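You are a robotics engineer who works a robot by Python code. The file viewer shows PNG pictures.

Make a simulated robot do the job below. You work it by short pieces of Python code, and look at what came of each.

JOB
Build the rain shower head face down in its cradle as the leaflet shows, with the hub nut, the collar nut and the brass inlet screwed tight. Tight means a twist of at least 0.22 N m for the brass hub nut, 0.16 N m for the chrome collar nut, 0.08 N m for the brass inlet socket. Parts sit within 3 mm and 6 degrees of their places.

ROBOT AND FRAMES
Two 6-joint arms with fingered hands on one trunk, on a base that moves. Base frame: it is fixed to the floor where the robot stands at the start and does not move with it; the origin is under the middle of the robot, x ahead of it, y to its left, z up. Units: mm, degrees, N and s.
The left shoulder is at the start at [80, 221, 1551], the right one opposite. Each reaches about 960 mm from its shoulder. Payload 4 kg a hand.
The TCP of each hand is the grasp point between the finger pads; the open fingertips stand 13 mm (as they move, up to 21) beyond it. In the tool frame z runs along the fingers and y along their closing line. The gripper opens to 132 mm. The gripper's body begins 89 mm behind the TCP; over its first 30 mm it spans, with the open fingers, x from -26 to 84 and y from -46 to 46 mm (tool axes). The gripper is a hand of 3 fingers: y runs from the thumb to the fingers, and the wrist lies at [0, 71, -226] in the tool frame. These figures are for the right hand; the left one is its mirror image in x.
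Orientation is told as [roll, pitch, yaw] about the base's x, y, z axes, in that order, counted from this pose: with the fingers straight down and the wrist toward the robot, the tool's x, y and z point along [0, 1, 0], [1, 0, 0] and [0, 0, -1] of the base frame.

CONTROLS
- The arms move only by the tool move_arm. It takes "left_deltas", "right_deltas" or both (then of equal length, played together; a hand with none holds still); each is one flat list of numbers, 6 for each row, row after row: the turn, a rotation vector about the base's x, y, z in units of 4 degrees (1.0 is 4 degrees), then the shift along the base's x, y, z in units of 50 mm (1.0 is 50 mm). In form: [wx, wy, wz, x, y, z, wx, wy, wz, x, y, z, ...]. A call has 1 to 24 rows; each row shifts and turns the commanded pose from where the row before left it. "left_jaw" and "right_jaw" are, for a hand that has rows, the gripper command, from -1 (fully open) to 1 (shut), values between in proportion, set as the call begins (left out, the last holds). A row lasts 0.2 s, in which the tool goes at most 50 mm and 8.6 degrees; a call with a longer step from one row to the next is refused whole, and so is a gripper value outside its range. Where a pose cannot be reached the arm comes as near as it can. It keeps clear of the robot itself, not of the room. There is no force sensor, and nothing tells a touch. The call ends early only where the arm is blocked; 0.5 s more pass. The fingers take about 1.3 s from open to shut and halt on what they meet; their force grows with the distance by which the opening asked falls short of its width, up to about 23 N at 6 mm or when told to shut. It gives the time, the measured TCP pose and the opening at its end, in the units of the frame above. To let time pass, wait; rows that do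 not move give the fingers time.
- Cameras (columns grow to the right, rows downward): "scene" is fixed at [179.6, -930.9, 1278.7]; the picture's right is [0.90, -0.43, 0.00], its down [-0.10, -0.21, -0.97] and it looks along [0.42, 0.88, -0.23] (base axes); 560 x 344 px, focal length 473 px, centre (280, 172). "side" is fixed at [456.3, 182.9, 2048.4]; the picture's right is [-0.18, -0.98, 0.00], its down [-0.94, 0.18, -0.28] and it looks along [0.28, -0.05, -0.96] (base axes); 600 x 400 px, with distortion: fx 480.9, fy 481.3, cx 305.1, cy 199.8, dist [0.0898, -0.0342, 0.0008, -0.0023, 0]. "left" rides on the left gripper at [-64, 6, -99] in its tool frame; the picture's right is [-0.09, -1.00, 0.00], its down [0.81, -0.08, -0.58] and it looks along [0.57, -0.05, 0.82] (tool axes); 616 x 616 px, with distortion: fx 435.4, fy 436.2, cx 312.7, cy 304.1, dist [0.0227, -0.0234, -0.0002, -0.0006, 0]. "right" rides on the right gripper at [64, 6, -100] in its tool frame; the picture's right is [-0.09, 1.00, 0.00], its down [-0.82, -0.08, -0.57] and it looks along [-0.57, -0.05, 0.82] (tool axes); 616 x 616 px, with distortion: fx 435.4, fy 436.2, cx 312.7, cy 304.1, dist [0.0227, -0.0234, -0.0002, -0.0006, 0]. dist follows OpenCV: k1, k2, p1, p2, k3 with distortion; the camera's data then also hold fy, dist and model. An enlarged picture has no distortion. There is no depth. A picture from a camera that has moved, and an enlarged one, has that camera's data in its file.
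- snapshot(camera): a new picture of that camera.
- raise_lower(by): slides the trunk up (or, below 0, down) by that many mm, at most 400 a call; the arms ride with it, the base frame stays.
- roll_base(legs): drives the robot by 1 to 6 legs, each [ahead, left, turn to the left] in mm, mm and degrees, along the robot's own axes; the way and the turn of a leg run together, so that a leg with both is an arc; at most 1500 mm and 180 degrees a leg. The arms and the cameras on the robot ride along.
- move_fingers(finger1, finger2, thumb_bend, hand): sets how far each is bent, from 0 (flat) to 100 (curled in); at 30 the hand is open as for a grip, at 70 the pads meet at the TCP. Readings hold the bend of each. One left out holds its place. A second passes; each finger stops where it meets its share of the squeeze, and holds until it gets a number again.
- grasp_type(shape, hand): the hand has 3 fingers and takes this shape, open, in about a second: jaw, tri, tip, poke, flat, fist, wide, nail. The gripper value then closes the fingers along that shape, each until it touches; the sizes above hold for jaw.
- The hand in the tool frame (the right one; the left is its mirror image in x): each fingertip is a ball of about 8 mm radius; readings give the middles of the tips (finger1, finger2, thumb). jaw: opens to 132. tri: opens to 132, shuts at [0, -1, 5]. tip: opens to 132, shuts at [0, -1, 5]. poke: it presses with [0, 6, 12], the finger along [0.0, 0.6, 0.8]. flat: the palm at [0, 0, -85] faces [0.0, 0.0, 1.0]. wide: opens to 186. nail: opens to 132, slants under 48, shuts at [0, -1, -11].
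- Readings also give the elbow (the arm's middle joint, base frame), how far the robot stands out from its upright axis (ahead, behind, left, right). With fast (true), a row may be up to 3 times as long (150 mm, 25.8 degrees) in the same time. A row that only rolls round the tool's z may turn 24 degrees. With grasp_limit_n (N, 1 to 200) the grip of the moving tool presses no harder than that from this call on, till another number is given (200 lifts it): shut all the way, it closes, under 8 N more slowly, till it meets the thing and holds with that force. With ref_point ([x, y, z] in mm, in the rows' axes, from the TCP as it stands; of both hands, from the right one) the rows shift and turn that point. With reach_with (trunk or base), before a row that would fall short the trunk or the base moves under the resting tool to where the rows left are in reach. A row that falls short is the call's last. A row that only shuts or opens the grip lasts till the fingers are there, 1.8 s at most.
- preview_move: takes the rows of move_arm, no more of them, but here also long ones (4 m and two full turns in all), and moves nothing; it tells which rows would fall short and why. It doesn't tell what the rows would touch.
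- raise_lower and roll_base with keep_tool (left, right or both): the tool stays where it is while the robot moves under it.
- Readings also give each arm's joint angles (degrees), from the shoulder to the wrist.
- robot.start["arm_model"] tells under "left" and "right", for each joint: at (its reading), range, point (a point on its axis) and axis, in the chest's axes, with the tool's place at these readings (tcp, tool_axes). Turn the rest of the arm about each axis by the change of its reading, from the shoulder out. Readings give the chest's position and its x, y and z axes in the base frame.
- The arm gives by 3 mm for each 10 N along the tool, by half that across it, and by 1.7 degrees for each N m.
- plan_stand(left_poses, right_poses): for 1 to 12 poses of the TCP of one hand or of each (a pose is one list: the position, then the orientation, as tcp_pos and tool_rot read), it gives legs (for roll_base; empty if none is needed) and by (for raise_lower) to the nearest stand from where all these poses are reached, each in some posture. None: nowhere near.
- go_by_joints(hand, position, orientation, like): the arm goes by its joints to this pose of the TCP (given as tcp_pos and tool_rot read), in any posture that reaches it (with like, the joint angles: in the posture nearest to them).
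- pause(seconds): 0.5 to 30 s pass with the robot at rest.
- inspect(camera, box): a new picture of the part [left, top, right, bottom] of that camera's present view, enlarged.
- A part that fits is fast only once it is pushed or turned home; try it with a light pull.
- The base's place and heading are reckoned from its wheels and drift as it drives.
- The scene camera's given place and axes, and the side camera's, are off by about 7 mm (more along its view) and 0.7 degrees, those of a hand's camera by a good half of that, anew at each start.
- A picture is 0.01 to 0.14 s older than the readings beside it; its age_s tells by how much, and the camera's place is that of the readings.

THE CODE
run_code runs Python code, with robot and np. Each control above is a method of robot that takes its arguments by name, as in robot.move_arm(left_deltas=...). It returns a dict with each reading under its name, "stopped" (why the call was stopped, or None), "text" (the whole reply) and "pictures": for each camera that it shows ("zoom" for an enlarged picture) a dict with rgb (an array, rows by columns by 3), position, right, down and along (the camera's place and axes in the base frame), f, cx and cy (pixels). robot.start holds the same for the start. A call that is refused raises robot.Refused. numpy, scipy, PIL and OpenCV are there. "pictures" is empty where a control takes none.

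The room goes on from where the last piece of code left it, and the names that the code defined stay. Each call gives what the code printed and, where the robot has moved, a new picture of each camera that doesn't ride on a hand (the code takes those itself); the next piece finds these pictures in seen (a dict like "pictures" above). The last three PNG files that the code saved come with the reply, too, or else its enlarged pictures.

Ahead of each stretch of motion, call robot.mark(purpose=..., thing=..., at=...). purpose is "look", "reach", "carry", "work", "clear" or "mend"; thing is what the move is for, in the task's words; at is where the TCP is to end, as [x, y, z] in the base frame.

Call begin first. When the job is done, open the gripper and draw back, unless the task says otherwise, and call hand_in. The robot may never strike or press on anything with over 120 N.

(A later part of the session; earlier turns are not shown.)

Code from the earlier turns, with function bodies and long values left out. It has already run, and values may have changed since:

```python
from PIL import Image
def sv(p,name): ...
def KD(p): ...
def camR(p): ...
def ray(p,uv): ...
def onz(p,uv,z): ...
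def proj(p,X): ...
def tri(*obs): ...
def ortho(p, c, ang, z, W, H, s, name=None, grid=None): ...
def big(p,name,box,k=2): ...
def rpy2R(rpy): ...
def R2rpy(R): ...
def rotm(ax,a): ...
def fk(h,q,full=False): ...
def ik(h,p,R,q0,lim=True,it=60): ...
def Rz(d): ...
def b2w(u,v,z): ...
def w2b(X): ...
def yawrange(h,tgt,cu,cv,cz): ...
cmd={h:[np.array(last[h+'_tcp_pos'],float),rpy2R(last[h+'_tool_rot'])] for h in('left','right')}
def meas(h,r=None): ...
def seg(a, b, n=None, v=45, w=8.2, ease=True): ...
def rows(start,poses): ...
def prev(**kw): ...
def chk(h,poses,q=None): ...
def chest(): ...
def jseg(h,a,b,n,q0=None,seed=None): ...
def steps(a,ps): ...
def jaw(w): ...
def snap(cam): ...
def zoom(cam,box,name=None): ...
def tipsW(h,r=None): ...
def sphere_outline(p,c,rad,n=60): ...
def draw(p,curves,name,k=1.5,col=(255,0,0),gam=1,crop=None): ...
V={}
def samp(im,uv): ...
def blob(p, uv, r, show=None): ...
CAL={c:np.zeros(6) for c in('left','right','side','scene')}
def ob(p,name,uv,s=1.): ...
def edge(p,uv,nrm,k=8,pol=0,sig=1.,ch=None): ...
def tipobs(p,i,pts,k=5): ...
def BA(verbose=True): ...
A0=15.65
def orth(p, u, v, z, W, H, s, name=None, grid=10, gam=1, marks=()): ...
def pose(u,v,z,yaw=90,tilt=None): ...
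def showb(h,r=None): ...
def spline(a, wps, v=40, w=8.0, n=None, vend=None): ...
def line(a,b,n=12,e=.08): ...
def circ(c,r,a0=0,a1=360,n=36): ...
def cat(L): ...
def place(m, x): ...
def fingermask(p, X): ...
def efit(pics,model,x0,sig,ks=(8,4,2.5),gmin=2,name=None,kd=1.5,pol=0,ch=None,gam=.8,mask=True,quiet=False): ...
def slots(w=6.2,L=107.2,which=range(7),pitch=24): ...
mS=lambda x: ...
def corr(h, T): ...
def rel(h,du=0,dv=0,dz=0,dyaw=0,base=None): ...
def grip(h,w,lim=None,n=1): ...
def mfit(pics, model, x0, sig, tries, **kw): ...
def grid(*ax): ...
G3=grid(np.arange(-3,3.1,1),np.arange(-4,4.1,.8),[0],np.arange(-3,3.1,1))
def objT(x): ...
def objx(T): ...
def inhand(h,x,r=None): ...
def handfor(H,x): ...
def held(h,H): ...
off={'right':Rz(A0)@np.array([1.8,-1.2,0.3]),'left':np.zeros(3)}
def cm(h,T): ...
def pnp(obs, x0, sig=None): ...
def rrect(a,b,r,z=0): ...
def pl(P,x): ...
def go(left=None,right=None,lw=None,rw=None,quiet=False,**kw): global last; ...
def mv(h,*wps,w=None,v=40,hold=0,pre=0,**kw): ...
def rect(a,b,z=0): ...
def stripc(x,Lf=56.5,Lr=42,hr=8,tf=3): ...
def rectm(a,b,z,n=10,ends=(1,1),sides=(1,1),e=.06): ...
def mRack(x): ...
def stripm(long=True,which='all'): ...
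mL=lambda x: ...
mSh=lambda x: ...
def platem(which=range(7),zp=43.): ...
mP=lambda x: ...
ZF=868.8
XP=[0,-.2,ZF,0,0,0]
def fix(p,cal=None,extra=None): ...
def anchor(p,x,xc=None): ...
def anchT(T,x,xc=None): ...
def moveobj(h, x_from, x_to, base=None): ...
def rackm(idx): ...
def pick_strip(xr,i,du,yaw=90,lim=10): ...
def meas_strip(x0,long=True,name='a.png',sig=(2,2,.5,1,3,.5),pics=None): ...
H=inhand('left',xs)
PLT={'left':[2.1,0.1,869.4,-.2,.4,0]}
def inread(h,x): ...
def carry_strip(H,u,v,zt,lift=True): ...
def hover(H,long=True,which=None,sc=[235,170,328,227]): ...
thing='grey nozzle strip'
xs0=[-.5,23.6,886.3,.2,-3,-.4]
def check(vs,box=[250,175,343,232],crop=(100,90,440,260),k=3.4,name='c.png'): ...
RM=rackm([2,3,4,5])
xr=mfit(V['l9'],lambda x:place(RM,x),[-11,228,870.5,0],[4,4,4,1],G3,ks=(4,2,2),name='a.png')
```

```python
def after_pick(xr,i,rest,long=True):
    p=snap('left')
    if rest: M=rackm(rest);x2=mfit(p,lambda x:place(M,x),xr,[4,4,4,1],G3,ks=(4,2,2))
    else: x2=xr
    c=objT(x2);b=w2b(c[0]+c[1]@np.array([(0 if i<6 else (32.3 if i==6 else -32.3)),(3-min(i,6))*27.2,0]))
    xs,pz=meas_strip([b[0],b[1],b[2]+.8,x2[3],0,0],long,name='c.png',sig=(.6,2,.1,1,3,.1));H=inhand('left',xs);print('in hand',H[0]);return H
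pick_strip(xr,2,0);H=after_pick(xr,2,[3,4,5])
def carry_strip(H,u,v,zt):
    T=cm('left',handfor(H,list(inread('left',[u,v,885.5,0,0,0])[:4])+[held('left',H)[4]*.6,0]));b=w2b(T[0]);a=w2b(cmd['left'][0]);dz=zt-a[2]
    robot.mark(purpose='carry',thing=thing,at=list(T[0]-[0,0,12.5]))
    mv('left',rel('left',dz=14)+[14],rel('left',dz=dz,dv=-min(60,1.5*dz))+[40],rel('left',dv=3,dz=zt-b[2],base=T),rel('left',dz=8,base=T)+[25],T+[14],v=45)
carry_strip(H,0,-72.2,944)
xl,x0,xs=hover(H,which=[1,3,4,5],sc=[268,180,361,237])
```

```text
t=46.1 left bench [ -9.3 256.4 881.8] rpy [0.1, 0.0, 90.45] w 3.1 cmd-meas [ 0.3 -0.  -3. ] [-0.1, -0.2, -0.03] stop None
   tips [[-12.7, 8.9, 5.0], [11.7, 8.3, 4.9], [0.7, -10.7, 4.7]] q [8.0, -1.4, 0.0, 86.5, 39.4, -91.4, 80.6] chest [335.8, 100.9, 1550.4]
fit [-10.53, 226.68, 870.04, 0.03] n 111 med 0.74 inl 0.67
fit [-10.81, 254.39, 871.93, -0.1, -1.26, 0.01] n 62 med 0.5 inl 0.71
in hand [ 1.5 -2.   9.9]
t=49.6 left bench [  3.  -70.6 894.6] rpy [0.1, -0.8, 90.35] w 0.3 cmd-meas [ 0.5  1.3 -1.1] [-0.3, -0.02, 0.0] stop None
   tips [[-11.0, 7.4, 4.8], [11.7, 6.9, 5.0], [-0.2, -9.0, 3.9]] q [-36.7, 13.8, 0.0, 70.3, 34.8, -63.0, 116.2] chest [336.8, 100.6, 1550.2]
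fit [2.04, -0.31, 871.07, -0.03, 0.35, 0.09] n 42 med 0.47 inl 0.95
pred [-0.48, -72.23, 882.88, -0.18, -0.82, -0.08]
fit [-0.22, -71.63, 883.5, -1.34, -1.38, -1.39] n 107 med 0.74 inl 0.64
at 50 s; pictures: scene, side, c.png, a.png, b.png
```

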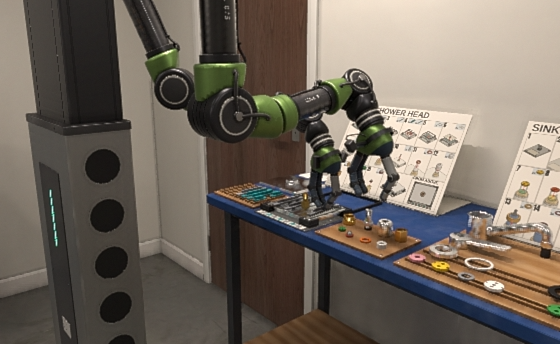

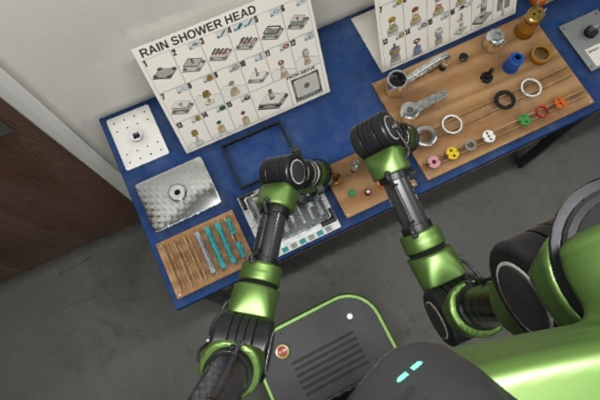

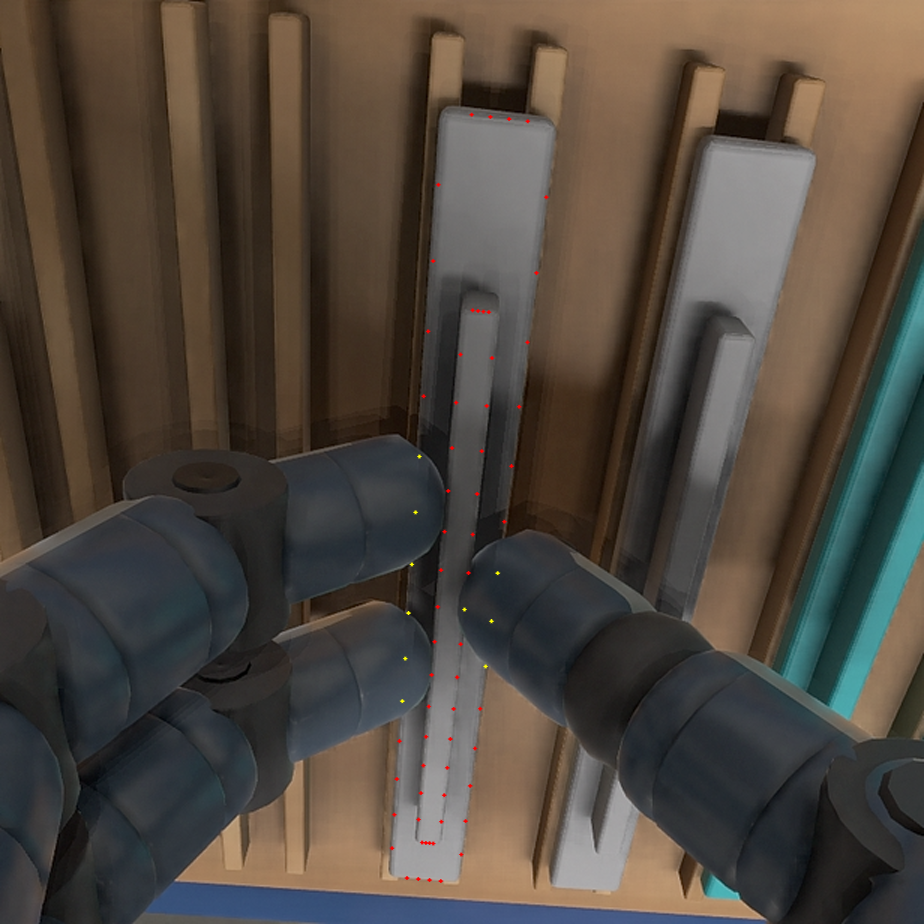

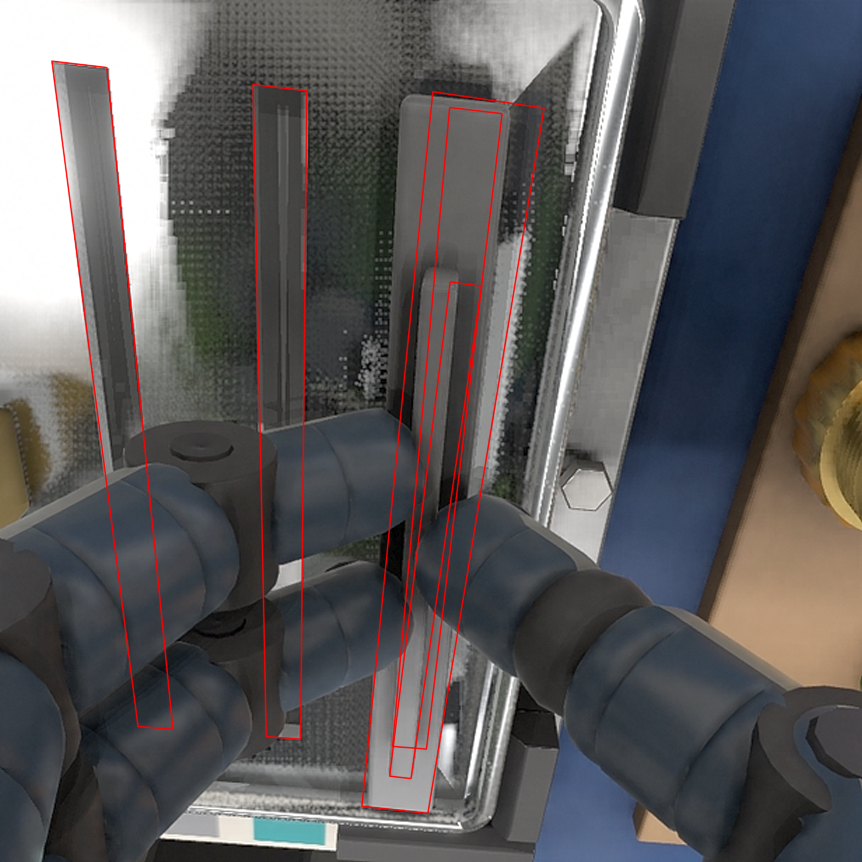

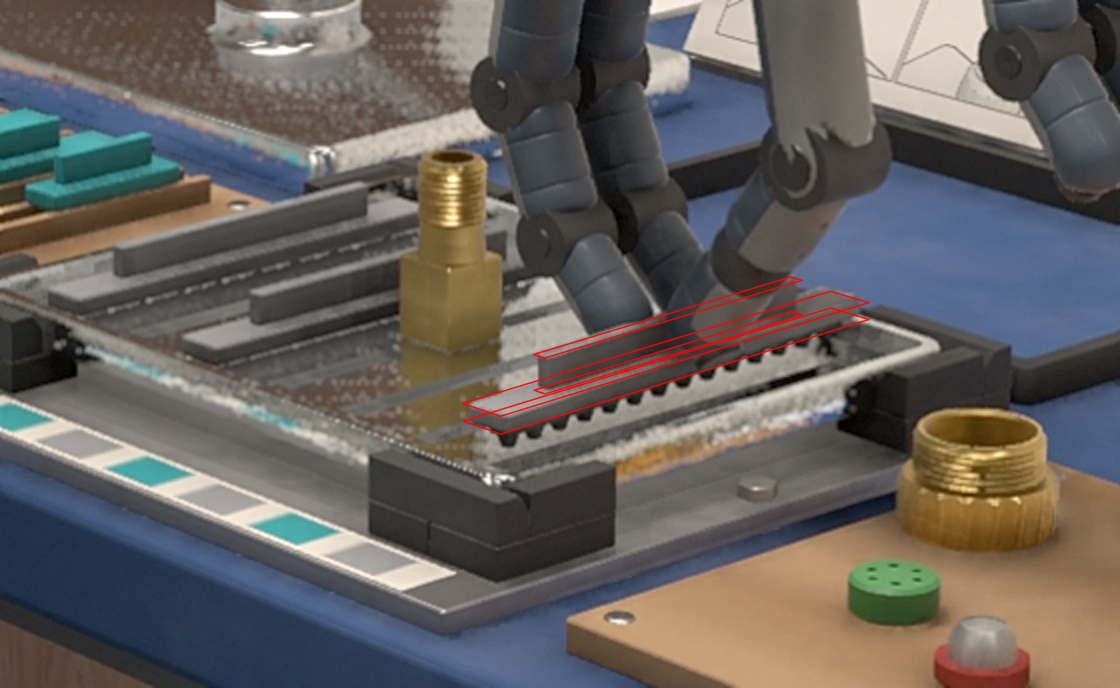

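```python
def hover(H,long=True,which=None,sc=[235,170,328,227],x0=None):
    p=snap('left');pz=zoom('left',[95,0,515,420]);ps=zoom('scene',sc)
    M=platem(which,43.05) if not callable(which) else which()
    xl=mfit(p,lambda x:place(M,x),PLT['left'],[3,3,3,1,.4,.4],G3,ks=(4,2,2))
    if x0 is None:x0=objx(anchT(objT(held('left',H)),xl))
    print('pred',np.round(x0,2).tolist())
    q=anchor(pz,xl);m=mL if long else mSh
    xs=mfit([q],m,x0,[1,1,.1,.5,1,.1],grid([-1,0,1],np.arange(-3,3.1,.4),[0],np.arange(-2,2.1,.4)),ks=(3,2,2))
    d=(56.5,39.4) if long else (21,14.7)
    i1=draw(q,stripc(xs,*d,8.12,4)[::2]+[pl(np.array(rect(53.4,3.25))+[0,v,0],XP) for v in(48,24,-24,-48)]+[pl(circ((0,0,43),7)[0],XP)],None,k=1.4,gam=.7)
    i2=draw(fix(ps),stripc(xs,*d,8.12,4),None,k=2,gam=.7)
    Image.fromarray(i1).save('a.png');Image.fromarray(i2).save('b.png')
    return xl,x0,xs
xl,x0,xs=hover(H,which=[1,3,4,5],sc=[268,180,361,237])
```

```text
fit [2.0, -0.34, 871.13, 0.01, 0.36, 0.13] n 42 med 0.43 inl 0.93
pred [-0.49, -72.19, 882.83, -0.21, -0.82, -0.12]
fit [-0.64, -70.62, 882.34, 0.49, -2.82, -0.13] n 50 med 0.74 inl 0.62
at 50 s; pictures: a.png, b.png
```

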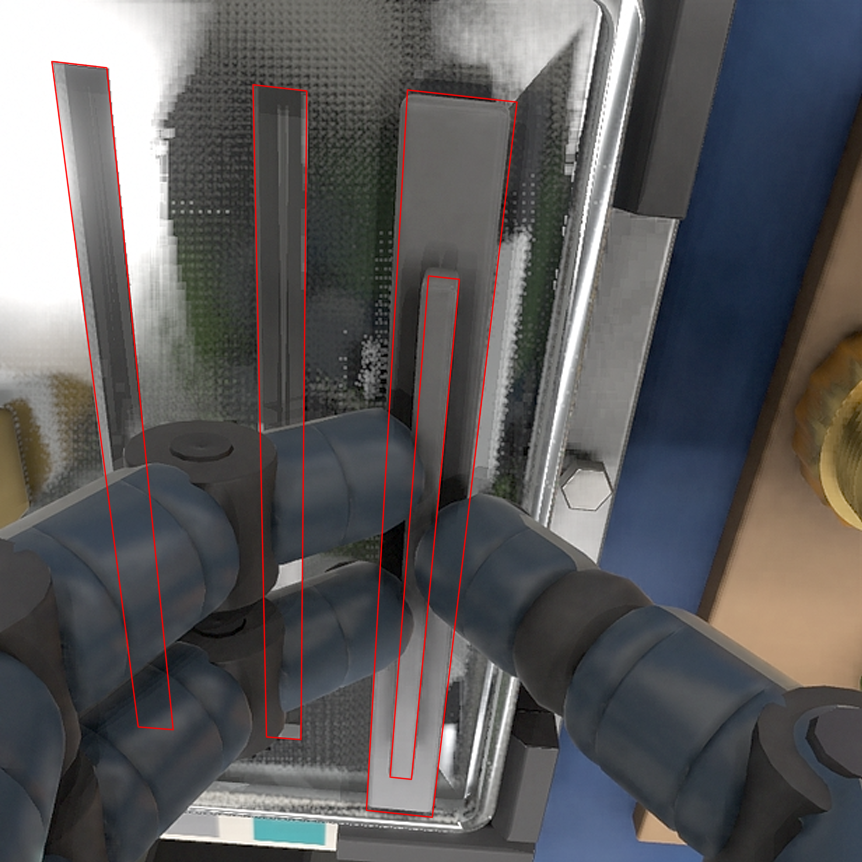

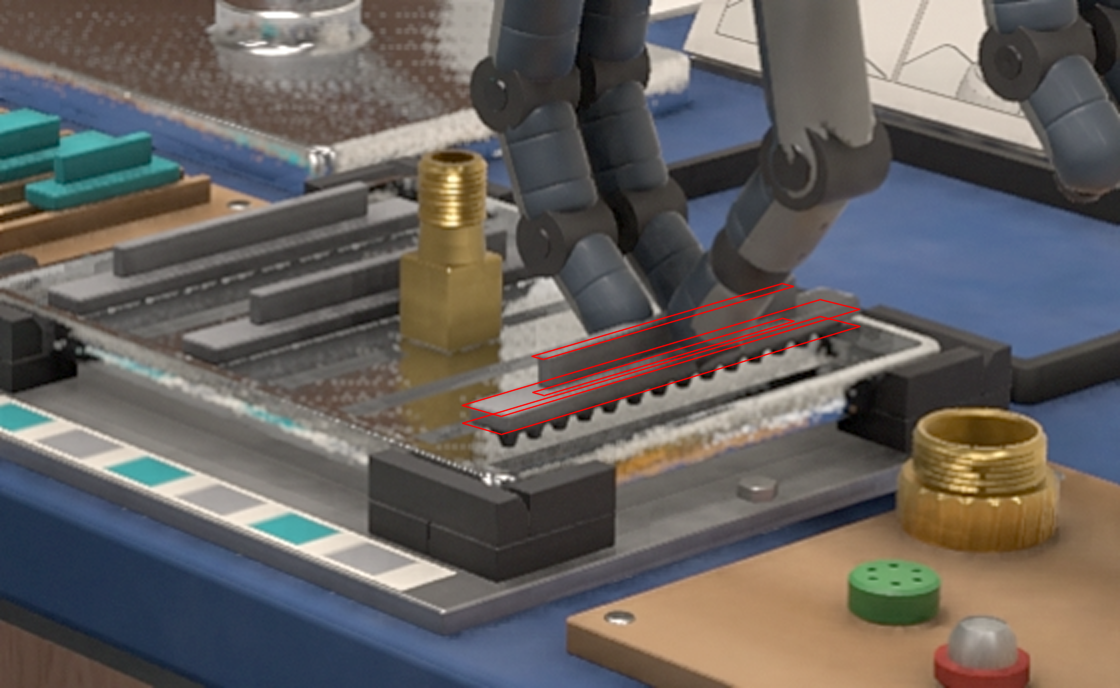

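```python
xs0=[-.4,-70.4,883,.55,-2.8,-.6]
mv('left',moveobj('left',xs0,[0,-72.1,880.5,0,-2.8,0])+[3],moveobj('left',xs0,[0,-72.1,873,0,-2.8,0])+[5])
p=check([72,24,-72],box=[265,180,358,237],crop=(30,80,500,280),k=2.5);V['l8']=snap('left');sv(V['l8'],'a.png')
```

```text
t=50.8 left bench [  4.1 -70.6 885.1] rpy [0.4, -0.5, 89.95] w 0.3 cmd-meas [-0.  -0.4 -1.7] [0.01, 0.26, -0.16] stop None
   tips [[-11.0, 7.4, 4.8], [11.7, 6.9, 5.0], [-0.2, -9.0, 3.9]] q [-36.5, 14.8, 0.0, 67.3, 36.1, -61.9, 114.3] chest [336.8, 100.6, 1550.2]
at 51 s; pictures: scene, side, c.png, a.png
```

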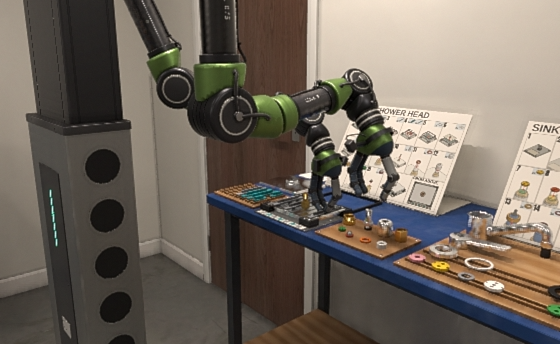

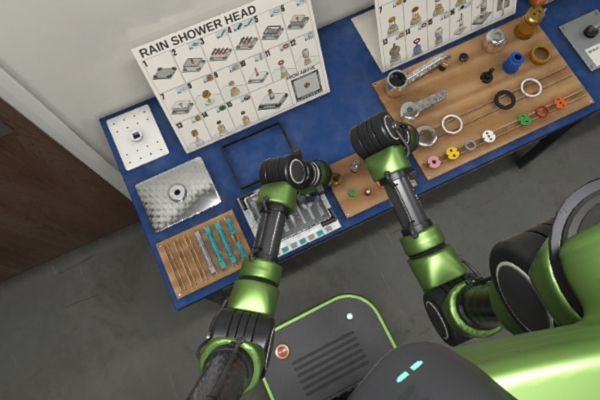

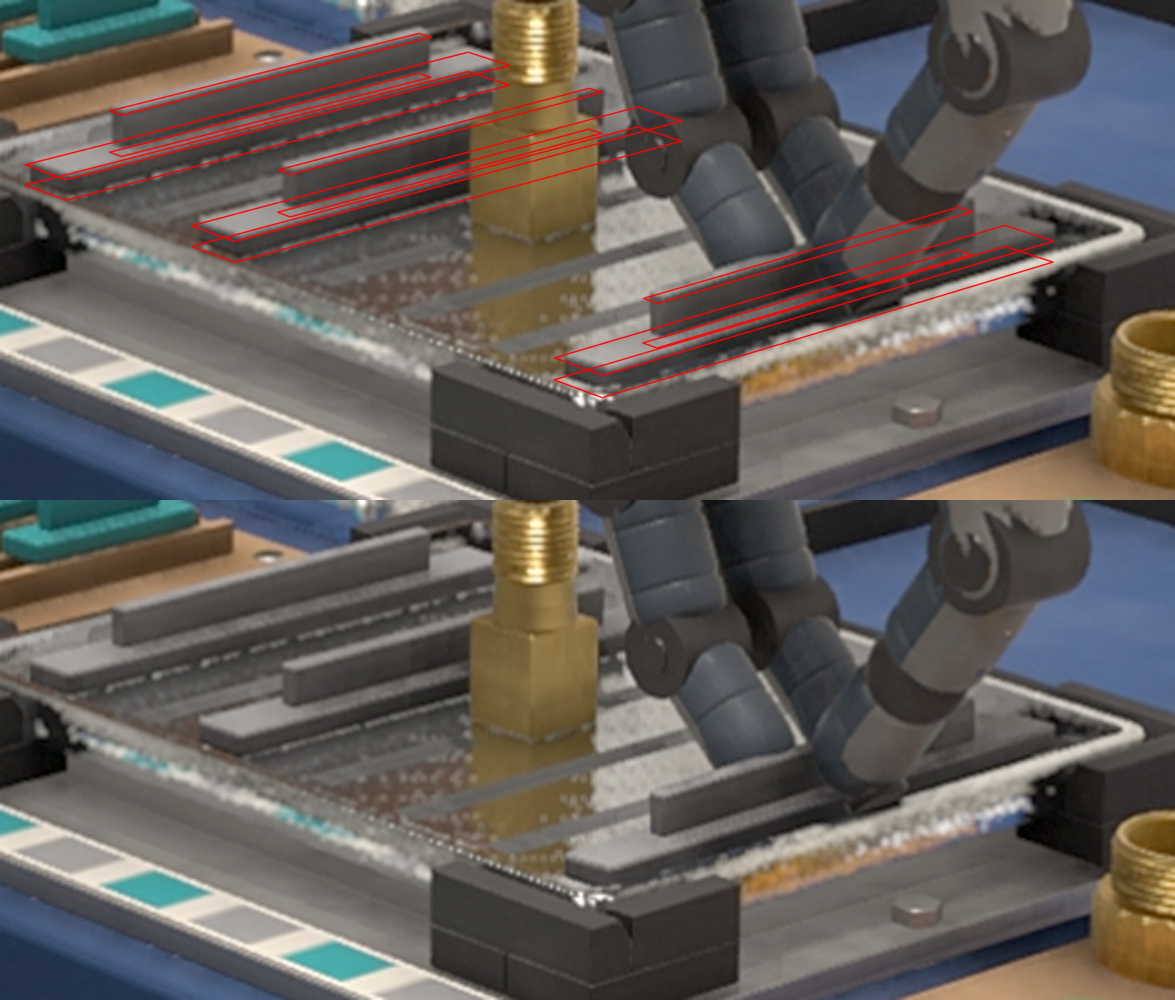

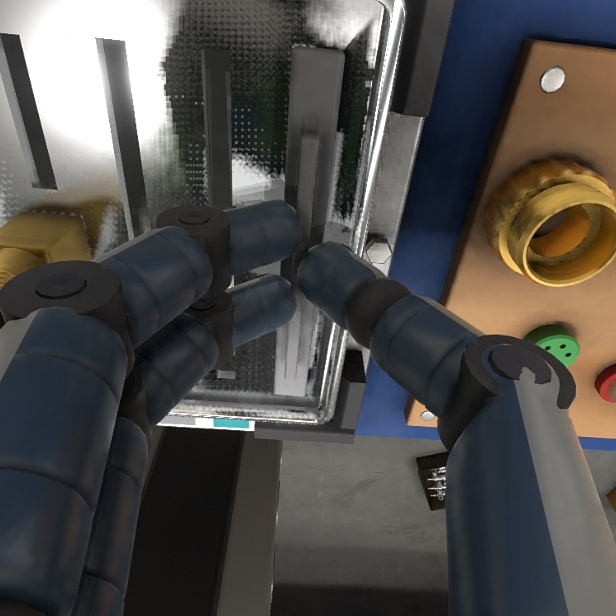

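```python
def flip_path(h,a,b,y0,y1,n,tilt,zb,az=0):
    out=[];wt=np.ones(n);wt[0]=wt[-1]=.5
    for s in np.cumsum(wt)/wt.sum():
        p=np.array(a)+(np.array(b)-np.array(a))*s;p[2]+=zb*np.sin(np.pi*s)
        t=-tilt*np.sin(np.pi*s)**1.5;out.append(cm(h,pose(*p,y0+(y1-y0)*s,[-t*np.sin(np.radians(az)),t*np.cos(np.radians(az)),0])))
    return out
for tilt in(15,20,25,30):
    ps=spline(cmd['left'],[rel('left',dz=14)+[14],cm('left',pose(4,-70,930,90))+[25]])+flip_path('left',(4,-70,930),(-33,228,915),90,-90,25,tilt,20)
    print(tilt,chk('left',ps),steps(cmd['left'],ps),len(ps))
```

```text
15 ([0.0, 0.0, 0.0, 0.0, 0.0, 0.0, 0.0, 0.0, 0.0, 0.0, 0.0, 0.0, 0.0, 0.0, 0.0, 6.9, 20.8, 32.8, 41.9, 47.6, 49.0, 45.8, 38.0, 26.2, 10.7, 0.0, 0.0, 0.0, 0.0], array([ -18.7,   -3.2,    0. ,   93.6,  -38.5, -101.8,  -76.2])) (np.float64(7.717176200139531), np.float64(18.3064129951774)) 29
20 ([0.0, 0.0, 0.0, 0.0, 0.0, 0.0, 0.0, 0.0, 0.0, 0.0, 0.0, 0.0, 0.0, 0.0, 0.0, 0.0, 0.0, 10.7, 20.8, 28.4, 32.5, 32.4, 27.9, 18.9, 6.0, 0.0, 0.0, 0.0, 0.0], array([ -18.7,   -3.2,    0. ,   93.6,  -38.5, -101.8,  -76.2])) (np.float64(7.88198734949505), np.float64(18.3064129951774)) 29
25 ([0.0, 0.0, 0.0, 0.0, 0.0, 0.0, 0.0, 0.0, 0.0, 0.0, 0.0, 0.0, 0.0, 0.0, 0.0, 0.0, 0.0, 0.0, 0.0, 8.7, 15.5, 18.6, 17.4, 11.5, 1.1, 0.0, 0.0, 0.0, 0.0], array([ -18.7,   -3.2,    0. ,   93.6,  -38.5, -101.8,  -76.2])) (np.float64(8.088938581940155), np.float64(18.3064129951774)) 29
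30 ([0.0, 0.0, 0.0, 0.0, 0.0, 0.0, 0.0, 0.0, 0.0, 0.0, 0.0, 0.0, 0.0, 0.0, 0.0, 0.0, 0.0, 0.0, 0.0, 0.0, 0.0, 4.6, 6.7, 3.9, 0.0, 0.0, 0.0, 0.0, 0.0], array([ -18.7,   -3.2,    0. ,   93.6,  -38.5, -101.8,  -76.2])) (np.float64(8.334878570537185), np.float64(18.3064129951774)) 29
at 51 s; pictures: none, as the robot has not moved
```

```python
def flip_path(h,a,b,y0,y1,n,tilt,zb,skew=1.):
    out=[];wt=np.ones(n);wt[0]=wt[-1]=.5
    for s in np.cumsum(wt)/wt.sum():
        p=np.array(a)+(np.array(b)-np.array(a))*s;p[2]+=zb*np.sin(np.pi*s)
        t=-tilt*max(np.sin(np.pi*s**skew),0)**1.2;out.append(cm(h,pose(*p,y0+(y1-y0)*s,[0,t,0])))
    return out
ps1=spline(cmd['left'],[rel('left',dz=14)+[14],cm('left',pose(4,-70,932,90))+[25]])
ps2=flip_path('left',(4,-70,932),(-33,228,905),90,-90,28,29,24,1.35)
es,q=chk('left',ps1+ps2);print(es,steps(cmd['left'],ps1+ps2));print(min(w2b(p+R@np.array(t))[2]-8 for p,R in ps2[:14] for t in([12,13,5],[-12,13,5],[0,-14,4])))
if max(es)<1 and steps(cmd['left'],ps1+ps2)[0]<8.55:
    robot.mark(purpose='clear',thing=thing,at=list(b2w(4,-70,930)))
    grip('left',9,n=2)
    robot.mark(purpose='reach',thing=thing,at=list(b2w(-33,228,882)))
    go(left=ps1+ps2,lw=12)
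    V['l10']=snap('left');RM=rackm([3,4,5,6,7]);xr=mfit(V['l10'],lambda x:place(RM,x),[-12,229,870.5,0],[4,4,4,1],grid(np.arange(-5,5.1,1),np.arange(-5,5.1,.8),[0],[-1,0,1]),ks=(4,2,2),name='a.png')
    p=check([72,24,-72],box=[265,180,358,237],crop=(30,80,500,280),k=2.5)
```

```text
[0.0, 0.0, 0.0, 0.0, 0.0, 0.0, 0.0, 0.0, 0.0, 0.0, 0.0, 0.0, 0.0, 0.0, 0.0, 0.0, 0.0, 0.0, 0.0, 0.0, 0.0, 0.0, 0.0, 0.0, 0.0, 0.0, 0.0, 0.0, 0.0, 0.0, 0.0, 0.0] (np.float64(7.766531733740615), np.float64(19.4459020104494))
917.8604654961393
t=52.1 left bench [  4.1 -70.4 885.2] rpy [0.4, -0.4, 89.95] w 8.4 cmd-meas [-0.1 -0.6 -1.8] [0.11, 0.26, -0.16] stop None
   tips [[-11.5, 10.7, 5.0], [12.5, 10.9, 5.8], [0.4, -11.1, 2.7]] q [-36.5, 14.7, 0.0, 67.4, 36.1, -61.8, 114.3] chest [336.7, 100.8, 1550.2]
t=59.6 left bench [-31.7 230.4 905.7] rpy [-0.2, -0.1, -90.15] w 10.9 cmd-meas [-1.1 -1.6 -2.7] [0.1, -0.2, 0.15] stop None
   tips [[-12.6, 14.5, 4.6], [12.4, 14.4, 6.3], [0.1, -15.1, 5.2]] q [-18.8, -3.3, 0.0, 92.5, -38.3, -100.9, -75.5] chest [336.2, 100.9, 1550.2]
fit [-14.65, 228.5, 870.82, -0.07] n 158 med 0.67 inl 0.79
at 60 s; pictures: scene, side, a.png, c.png
```

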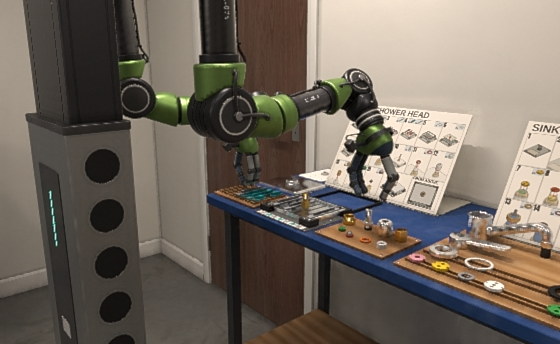

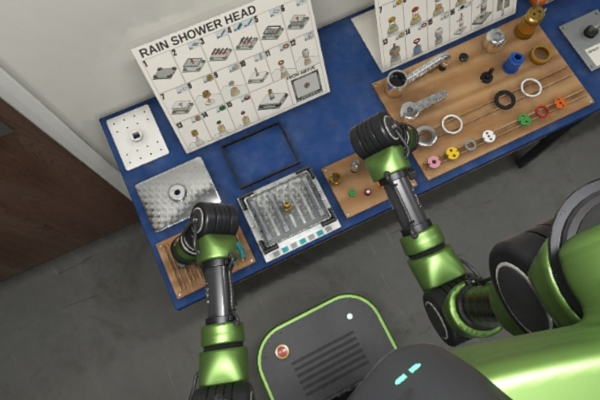

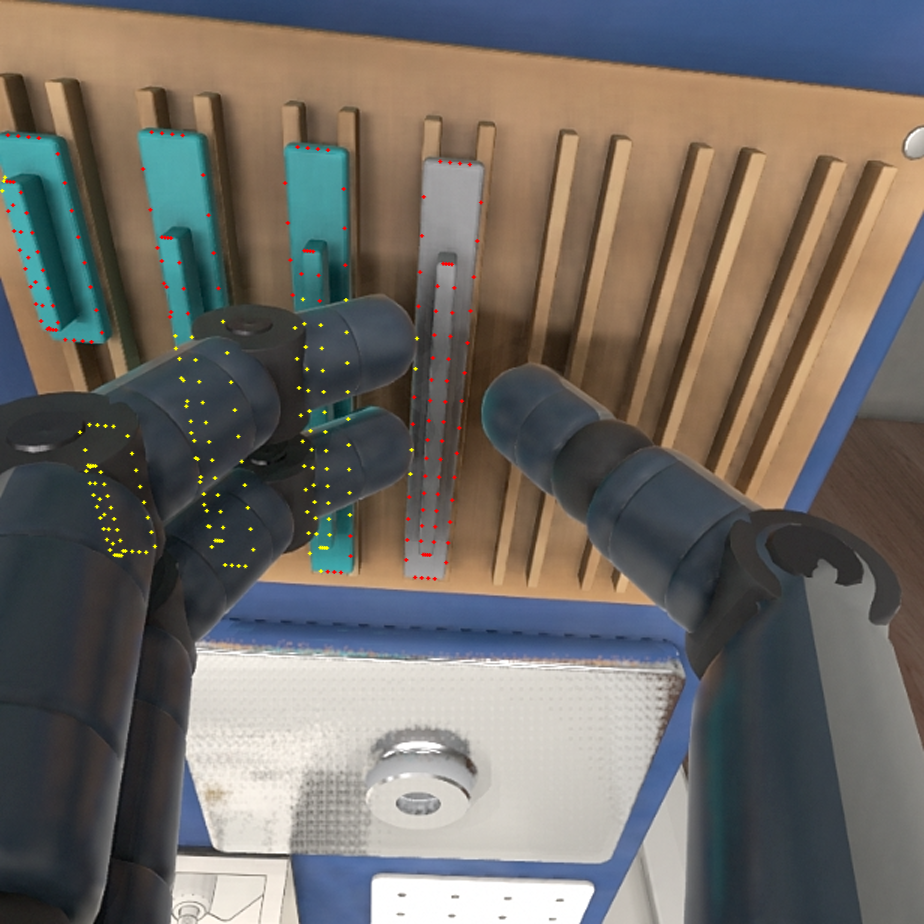

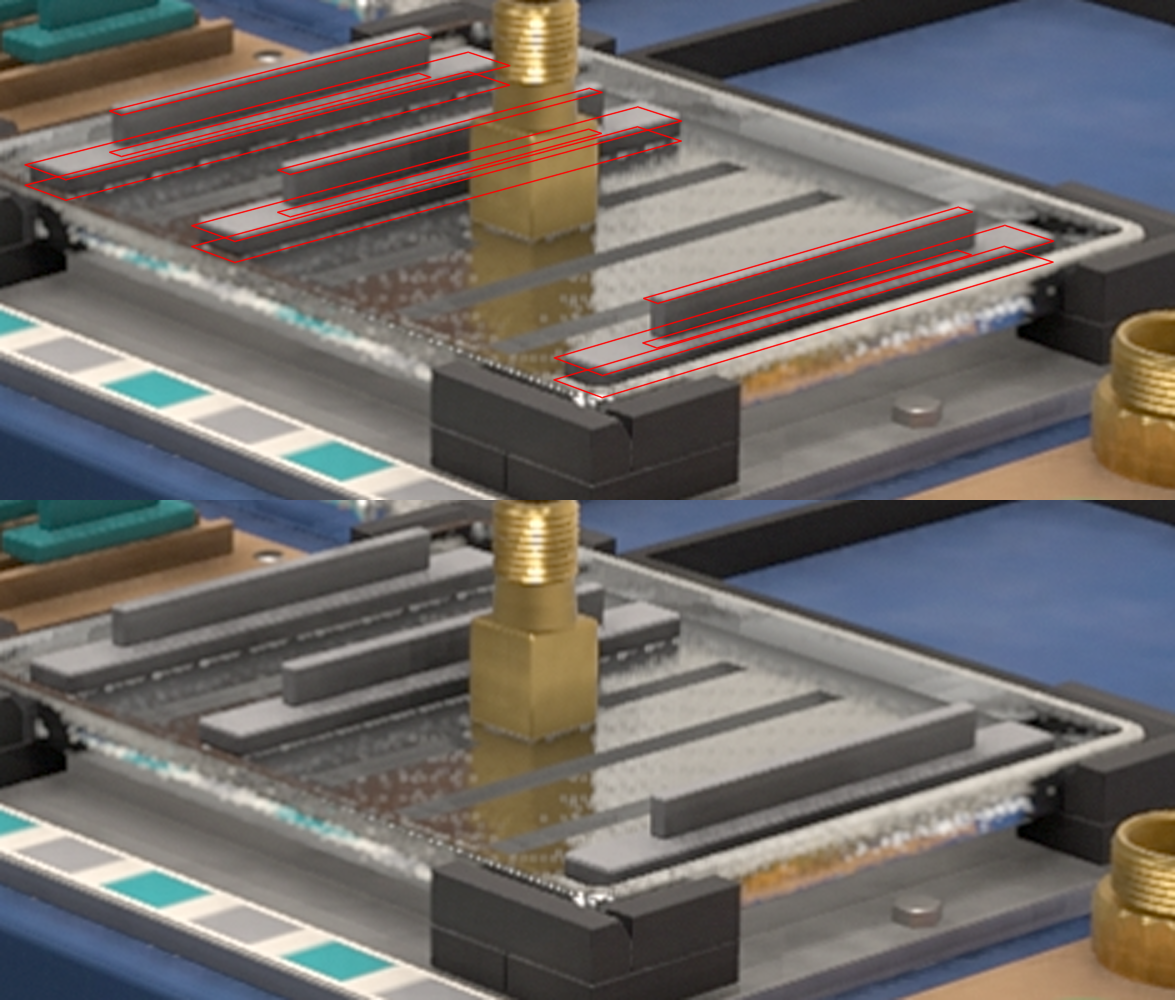

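```python
def camshift(h,d):
    p=snap(h);M=camR(p)@meas(h)[1];CAL[h][3:]+=M@np.array(d,float)
camshift('left',[1.8,.4,0]);PLT['left']=[0.2,0.2,870.3,-.1,.3,0]
xr=efit(V['l10'],lambda x:place(RM,x),[-12.85,228.1,870.8,-.07],[4,4,4,1],ks=(3,2,2))
off['left']=Rz(A0)@np.array([-.8,-1.2,-2.4])
pick_strip(xr,3,-22.5,yaw=-90);H=after_pick(xr,3,[4,5,7])
carry_strip(H,0,-24.2,944)
xl,x0,xs=hover(H,which=[1,3,5],sc=[260,178,353,235])
```

```text
fit [-12.85, 228.1, 870.8, -0.07] n 156 med 0.72 inl 0.78
t=62.6 left bench [-35.7 227.2 882.4] rpy [-0.1, -0.1, -90.05] w 1.1 cmd-meas [-0.8 -0.9 -2.7] [0.2, -0.3, 0.13] stop None
   tips [[-12.4, 8.5, 5.0], [12.0, 8.0, 4.8], [-0.4, -7.9, 3.6]] q [-19.4, -3.2, 0.0, 88.6, -37.9, -98.2, -72.6] chest [336.1, 101.0, 1550.2]
fit [-14.71, 229.76, 871.76, 1.17] n 53 med 0.48 inl 0.83
fit [-13.97, 228.16, 872.56, 0.21, 1.27, -0.01] n 48 med 1.18 inl 0.6
in hand [21.7 -1.   9.8]
left hand would fall short: row 6, 7 (row 6: joint 5 at its end (1 is at the shoulder); short by 34.0 mm and 0.0 degrees; another posture of the arm reaches the last pose; with reach_with the robot looks for a place from which the rows are in reach)
left fingertips at the last pose, as now bent (base frame): [[757.0, 133.0, 891.0], [780.0, 139.0, 891.0], [765.0, 151.0, 892.0]]
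Traceback (most recent call last):
  File "code58", line 8, in <module>
    carry_strip(H,0,-24.2,944)
    ~~~~~~~~~~~^^^^^^^^^^^^^^^
  File "code53", line 12, in carry_strip
    mv('left',rel('left',dz=14)+[14],rel('left',dz=dz,dv=-min(60,1.5*dz))+[40],rel('left',dv=3,dz=zt-b[2],base=T),rel('left',dz=8,base=T)+[25],T+[14],v=45)
    ~~^^^^^^^^^^^^^^^^^^^^^^^^^^^^^^^^^^^^^^^^^^^^^^^^^^^^^^^^^^^^^^^^^^^^^^^^^^^^^^^^^^^^^^^^^^^^^^^^^^^^^^^^^^^^^^^^^^^^^^^^^^^^^^^^^^^^^^^^^^^^^^^^^^^^^
  File "code38", line 27, in mv
    return go(**{h:ps,h[0]+'w':w},**kw)
  File "code38", line 12, in go
    if 'every row is in reach' not in t: print(t);raise RuntimeError('reach')
                                                  ^^^^^^^^^^^^^^^^^^^^^^^^^^^
RuntimeError: reach
at 63 s; pictures: scene, side, c.png
```

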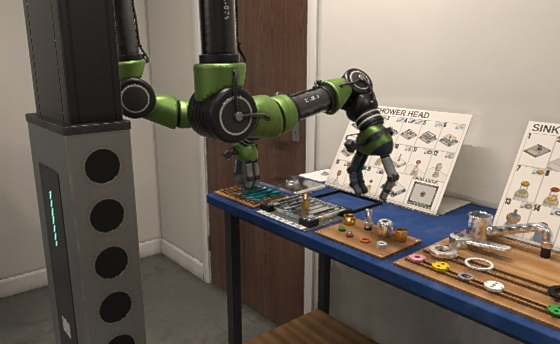

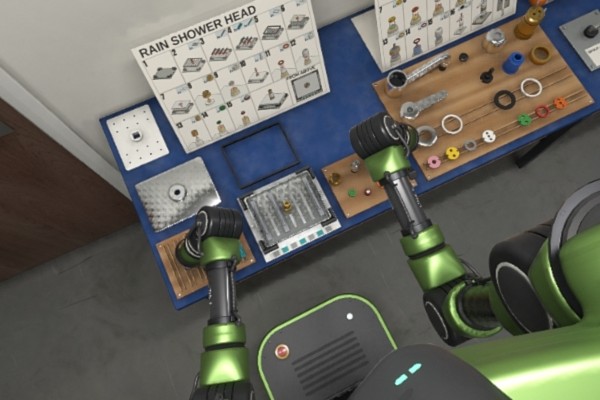

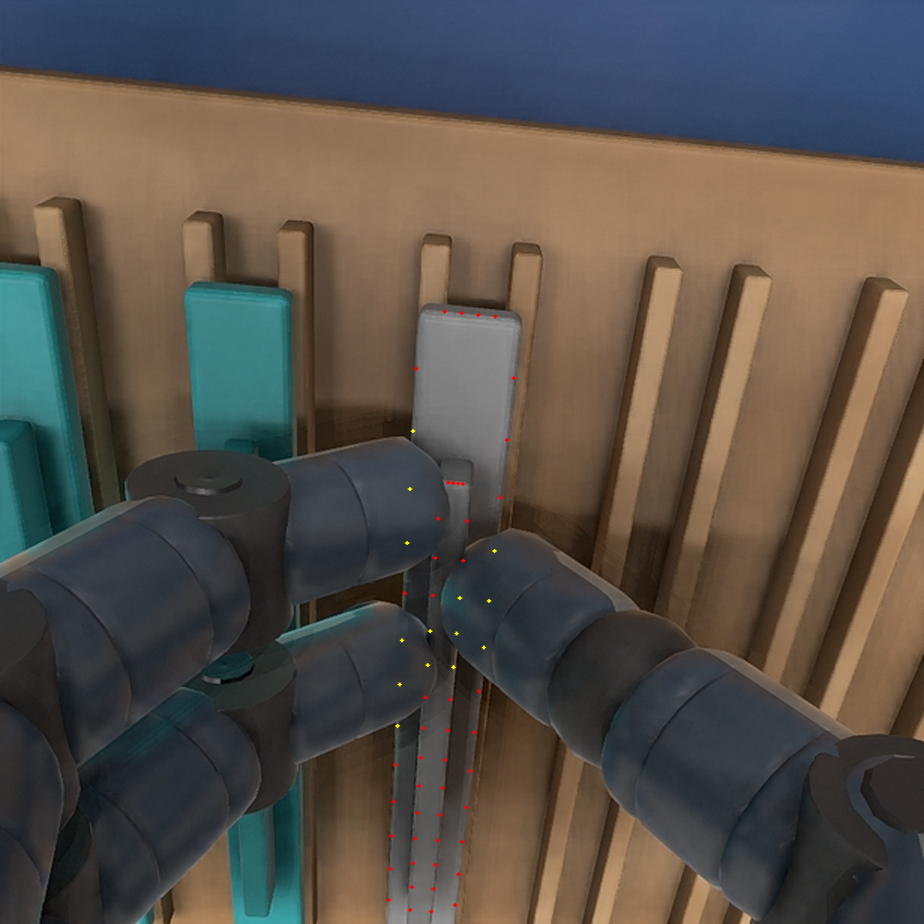

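```python
xs,pz=meas_strip([-13.2,228.1,871.3,0,0,0],True,name='c.png',sig=(1,2,.02,1,2,.05));H=inhand('left',xs);print(H[0])
def carry_strip(H,u,v,zt,dy=0):
    T=cm('left',handfor(H,list(inread('left',[u,v,885.5,0,0,0])[:4])+[held('left',H)[4]*.6,0]));b=w2b(T[0]);a=w2b(cmd['left'][0]);dz=zt-a[2]
    robot.mark(purpose='carry',thing=thing,at=list(T[0]-[0,0,12.5]))
    wp=[rel('left',dz=14)+[14],rel('left',dz=dz,dv=-min(60,1.5*dz,(a[1]-b[1])/2),dyaw=dy*.6)+[40],rel('left',dv=3,dz=zt-b[2],dyaw=dy,base=T),rel('left',dz=8,base=T)+[25],T+[14]]
    print(chk('left',spline(cmd['left'],wp,v=45)))
    mv('left',*wp,v=45)
carry_strip(H,0,-24.2,941,-14)
xl,x0,xs=hover(H,which=[1,3,5],sc=[260,178,353,235])
```

```text
fit [-13.63, 228.21, 871.3, 0.21, 0.4, -0.0] n 47 med 0.58 inl 0.7
[22.1 -1.  11.1]
([0.0, 0.0, 0.0, 0.0, 0.0, 0.0, 0.0, 0.0, 0.0, 0.0, 0.0], array([ -46.7,   22.2,    0. ,   57.9,  -27.9, -108.6,  -46.6]))
t=65.9 left bench [-24.  -25.7 897.6] rpy [-0.2, -0.1, -90.45] w 0.7 cmd-meas [ 1.3 -0.2 -2. ] [-0.16, -0.1, 0.09] stop None
   tips [[-12.4, 8.5, 5.0], [12.0, 8.0, 4.8], [-0.4, -7.9, 3.6]] q [-47.0, 21.7, 0.0, 59.0, -28.1, -109.4, -46.6] chest [336.4, 99.2, 1550.5]
fit [-1.13, -1.27, 870.44, -0.18, -0.52, -0.03] n 68 med 0.47 inl 0.81
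pred [-0.73, -23.95, 884.61, -0.01, 0.92, 0.13]
fit [-1.68, -25.86, 884.6, -0.26, 1.76, 0.11] n 44 med 0.68 inl 0.68
at 66 s; pictures: scene, side, c.png, a.png, b.png
```

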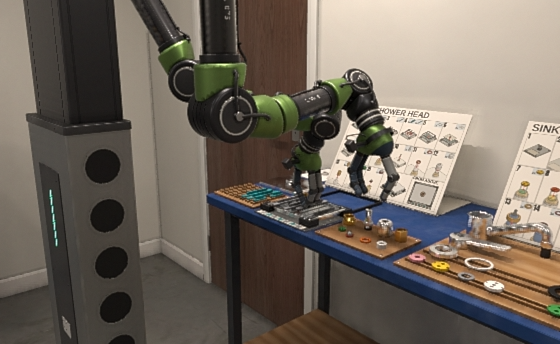

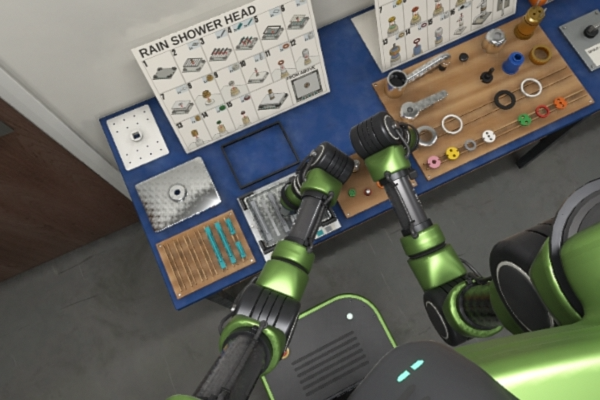

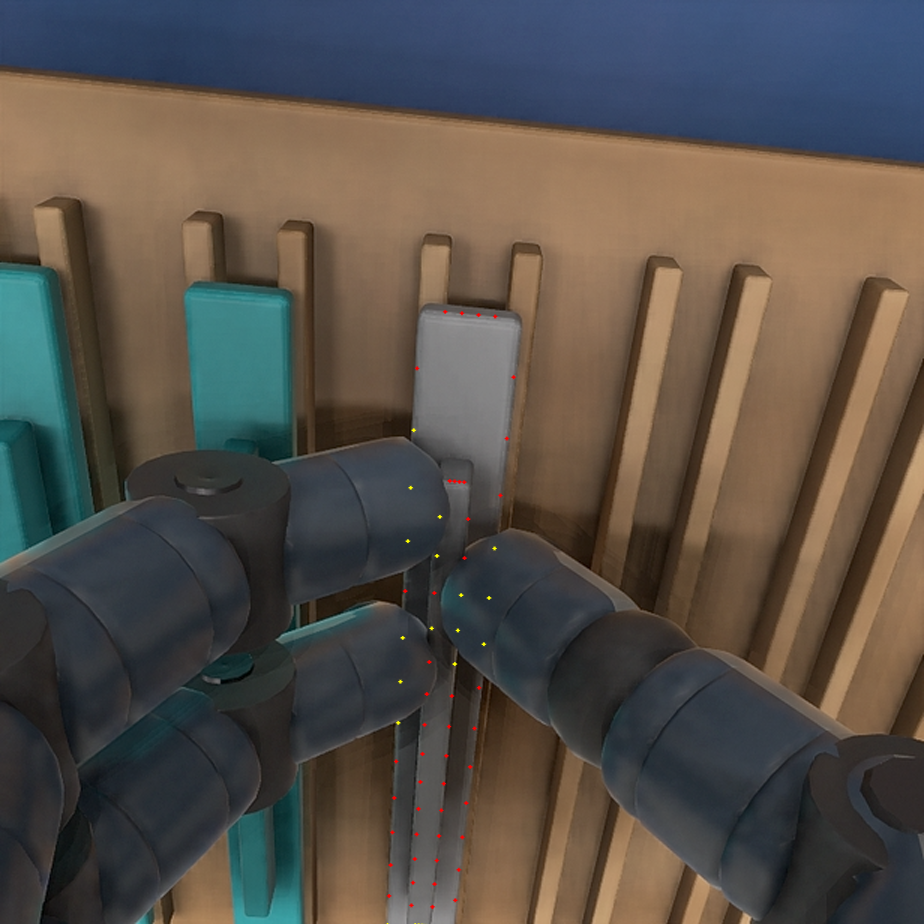

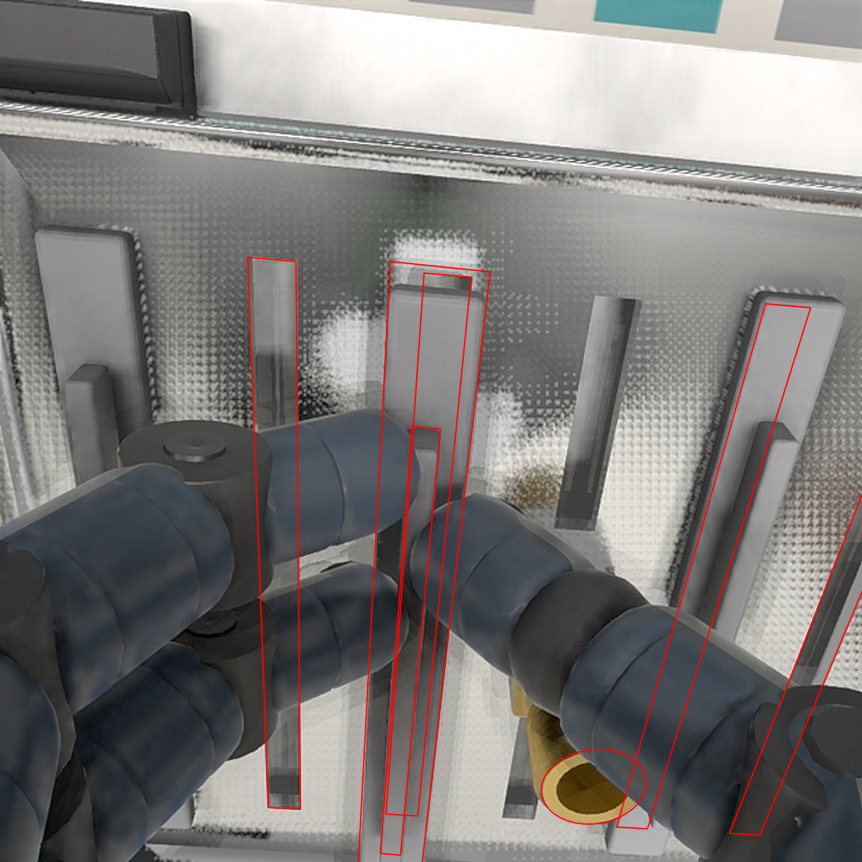

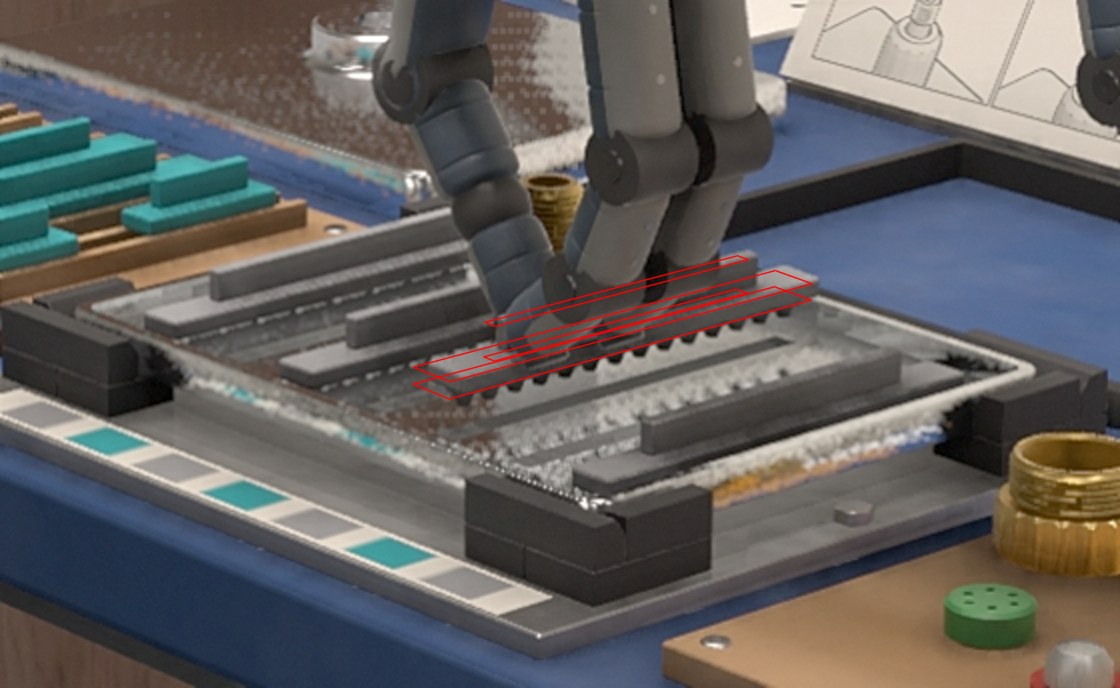

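```python
xs0=[.9,-25.9,884.8,-.1,1.5,0]
mv('left',moveobj('left',xs0,[0,-24.1,881,0,1.5,0])+[4],moveobj('left',xs0,[0,-24.1,872,0,1.5,0])+[5])
p=check([72,24,-24,-72],box=[265,180,358,237],crop=(30,80,500,280),k=2.5);V['l8']=snap('left');sv(V['l8'],'a.png')
```

```text
t=67.1 left bench [-23.2 -23.  884.9] rpy [-0.3, -0.1, -90.45] w 1.1 cmd-meas [-0.4 -1.2 -2.1] [-0.16, -0.2, 0.19] stop None
   tips [[-12.4, 8.5, 5.0], [12.0, 8.0, 4.8], [-0.4, -7.9, 3.6]] q [-46.9, 22.1, 0.0, 56.4, -27.8, -107.3, -45.6] chest [336.2, 99.0, 1550.5]
at 67 s; pictures: scene, side, c.png, a.png
```

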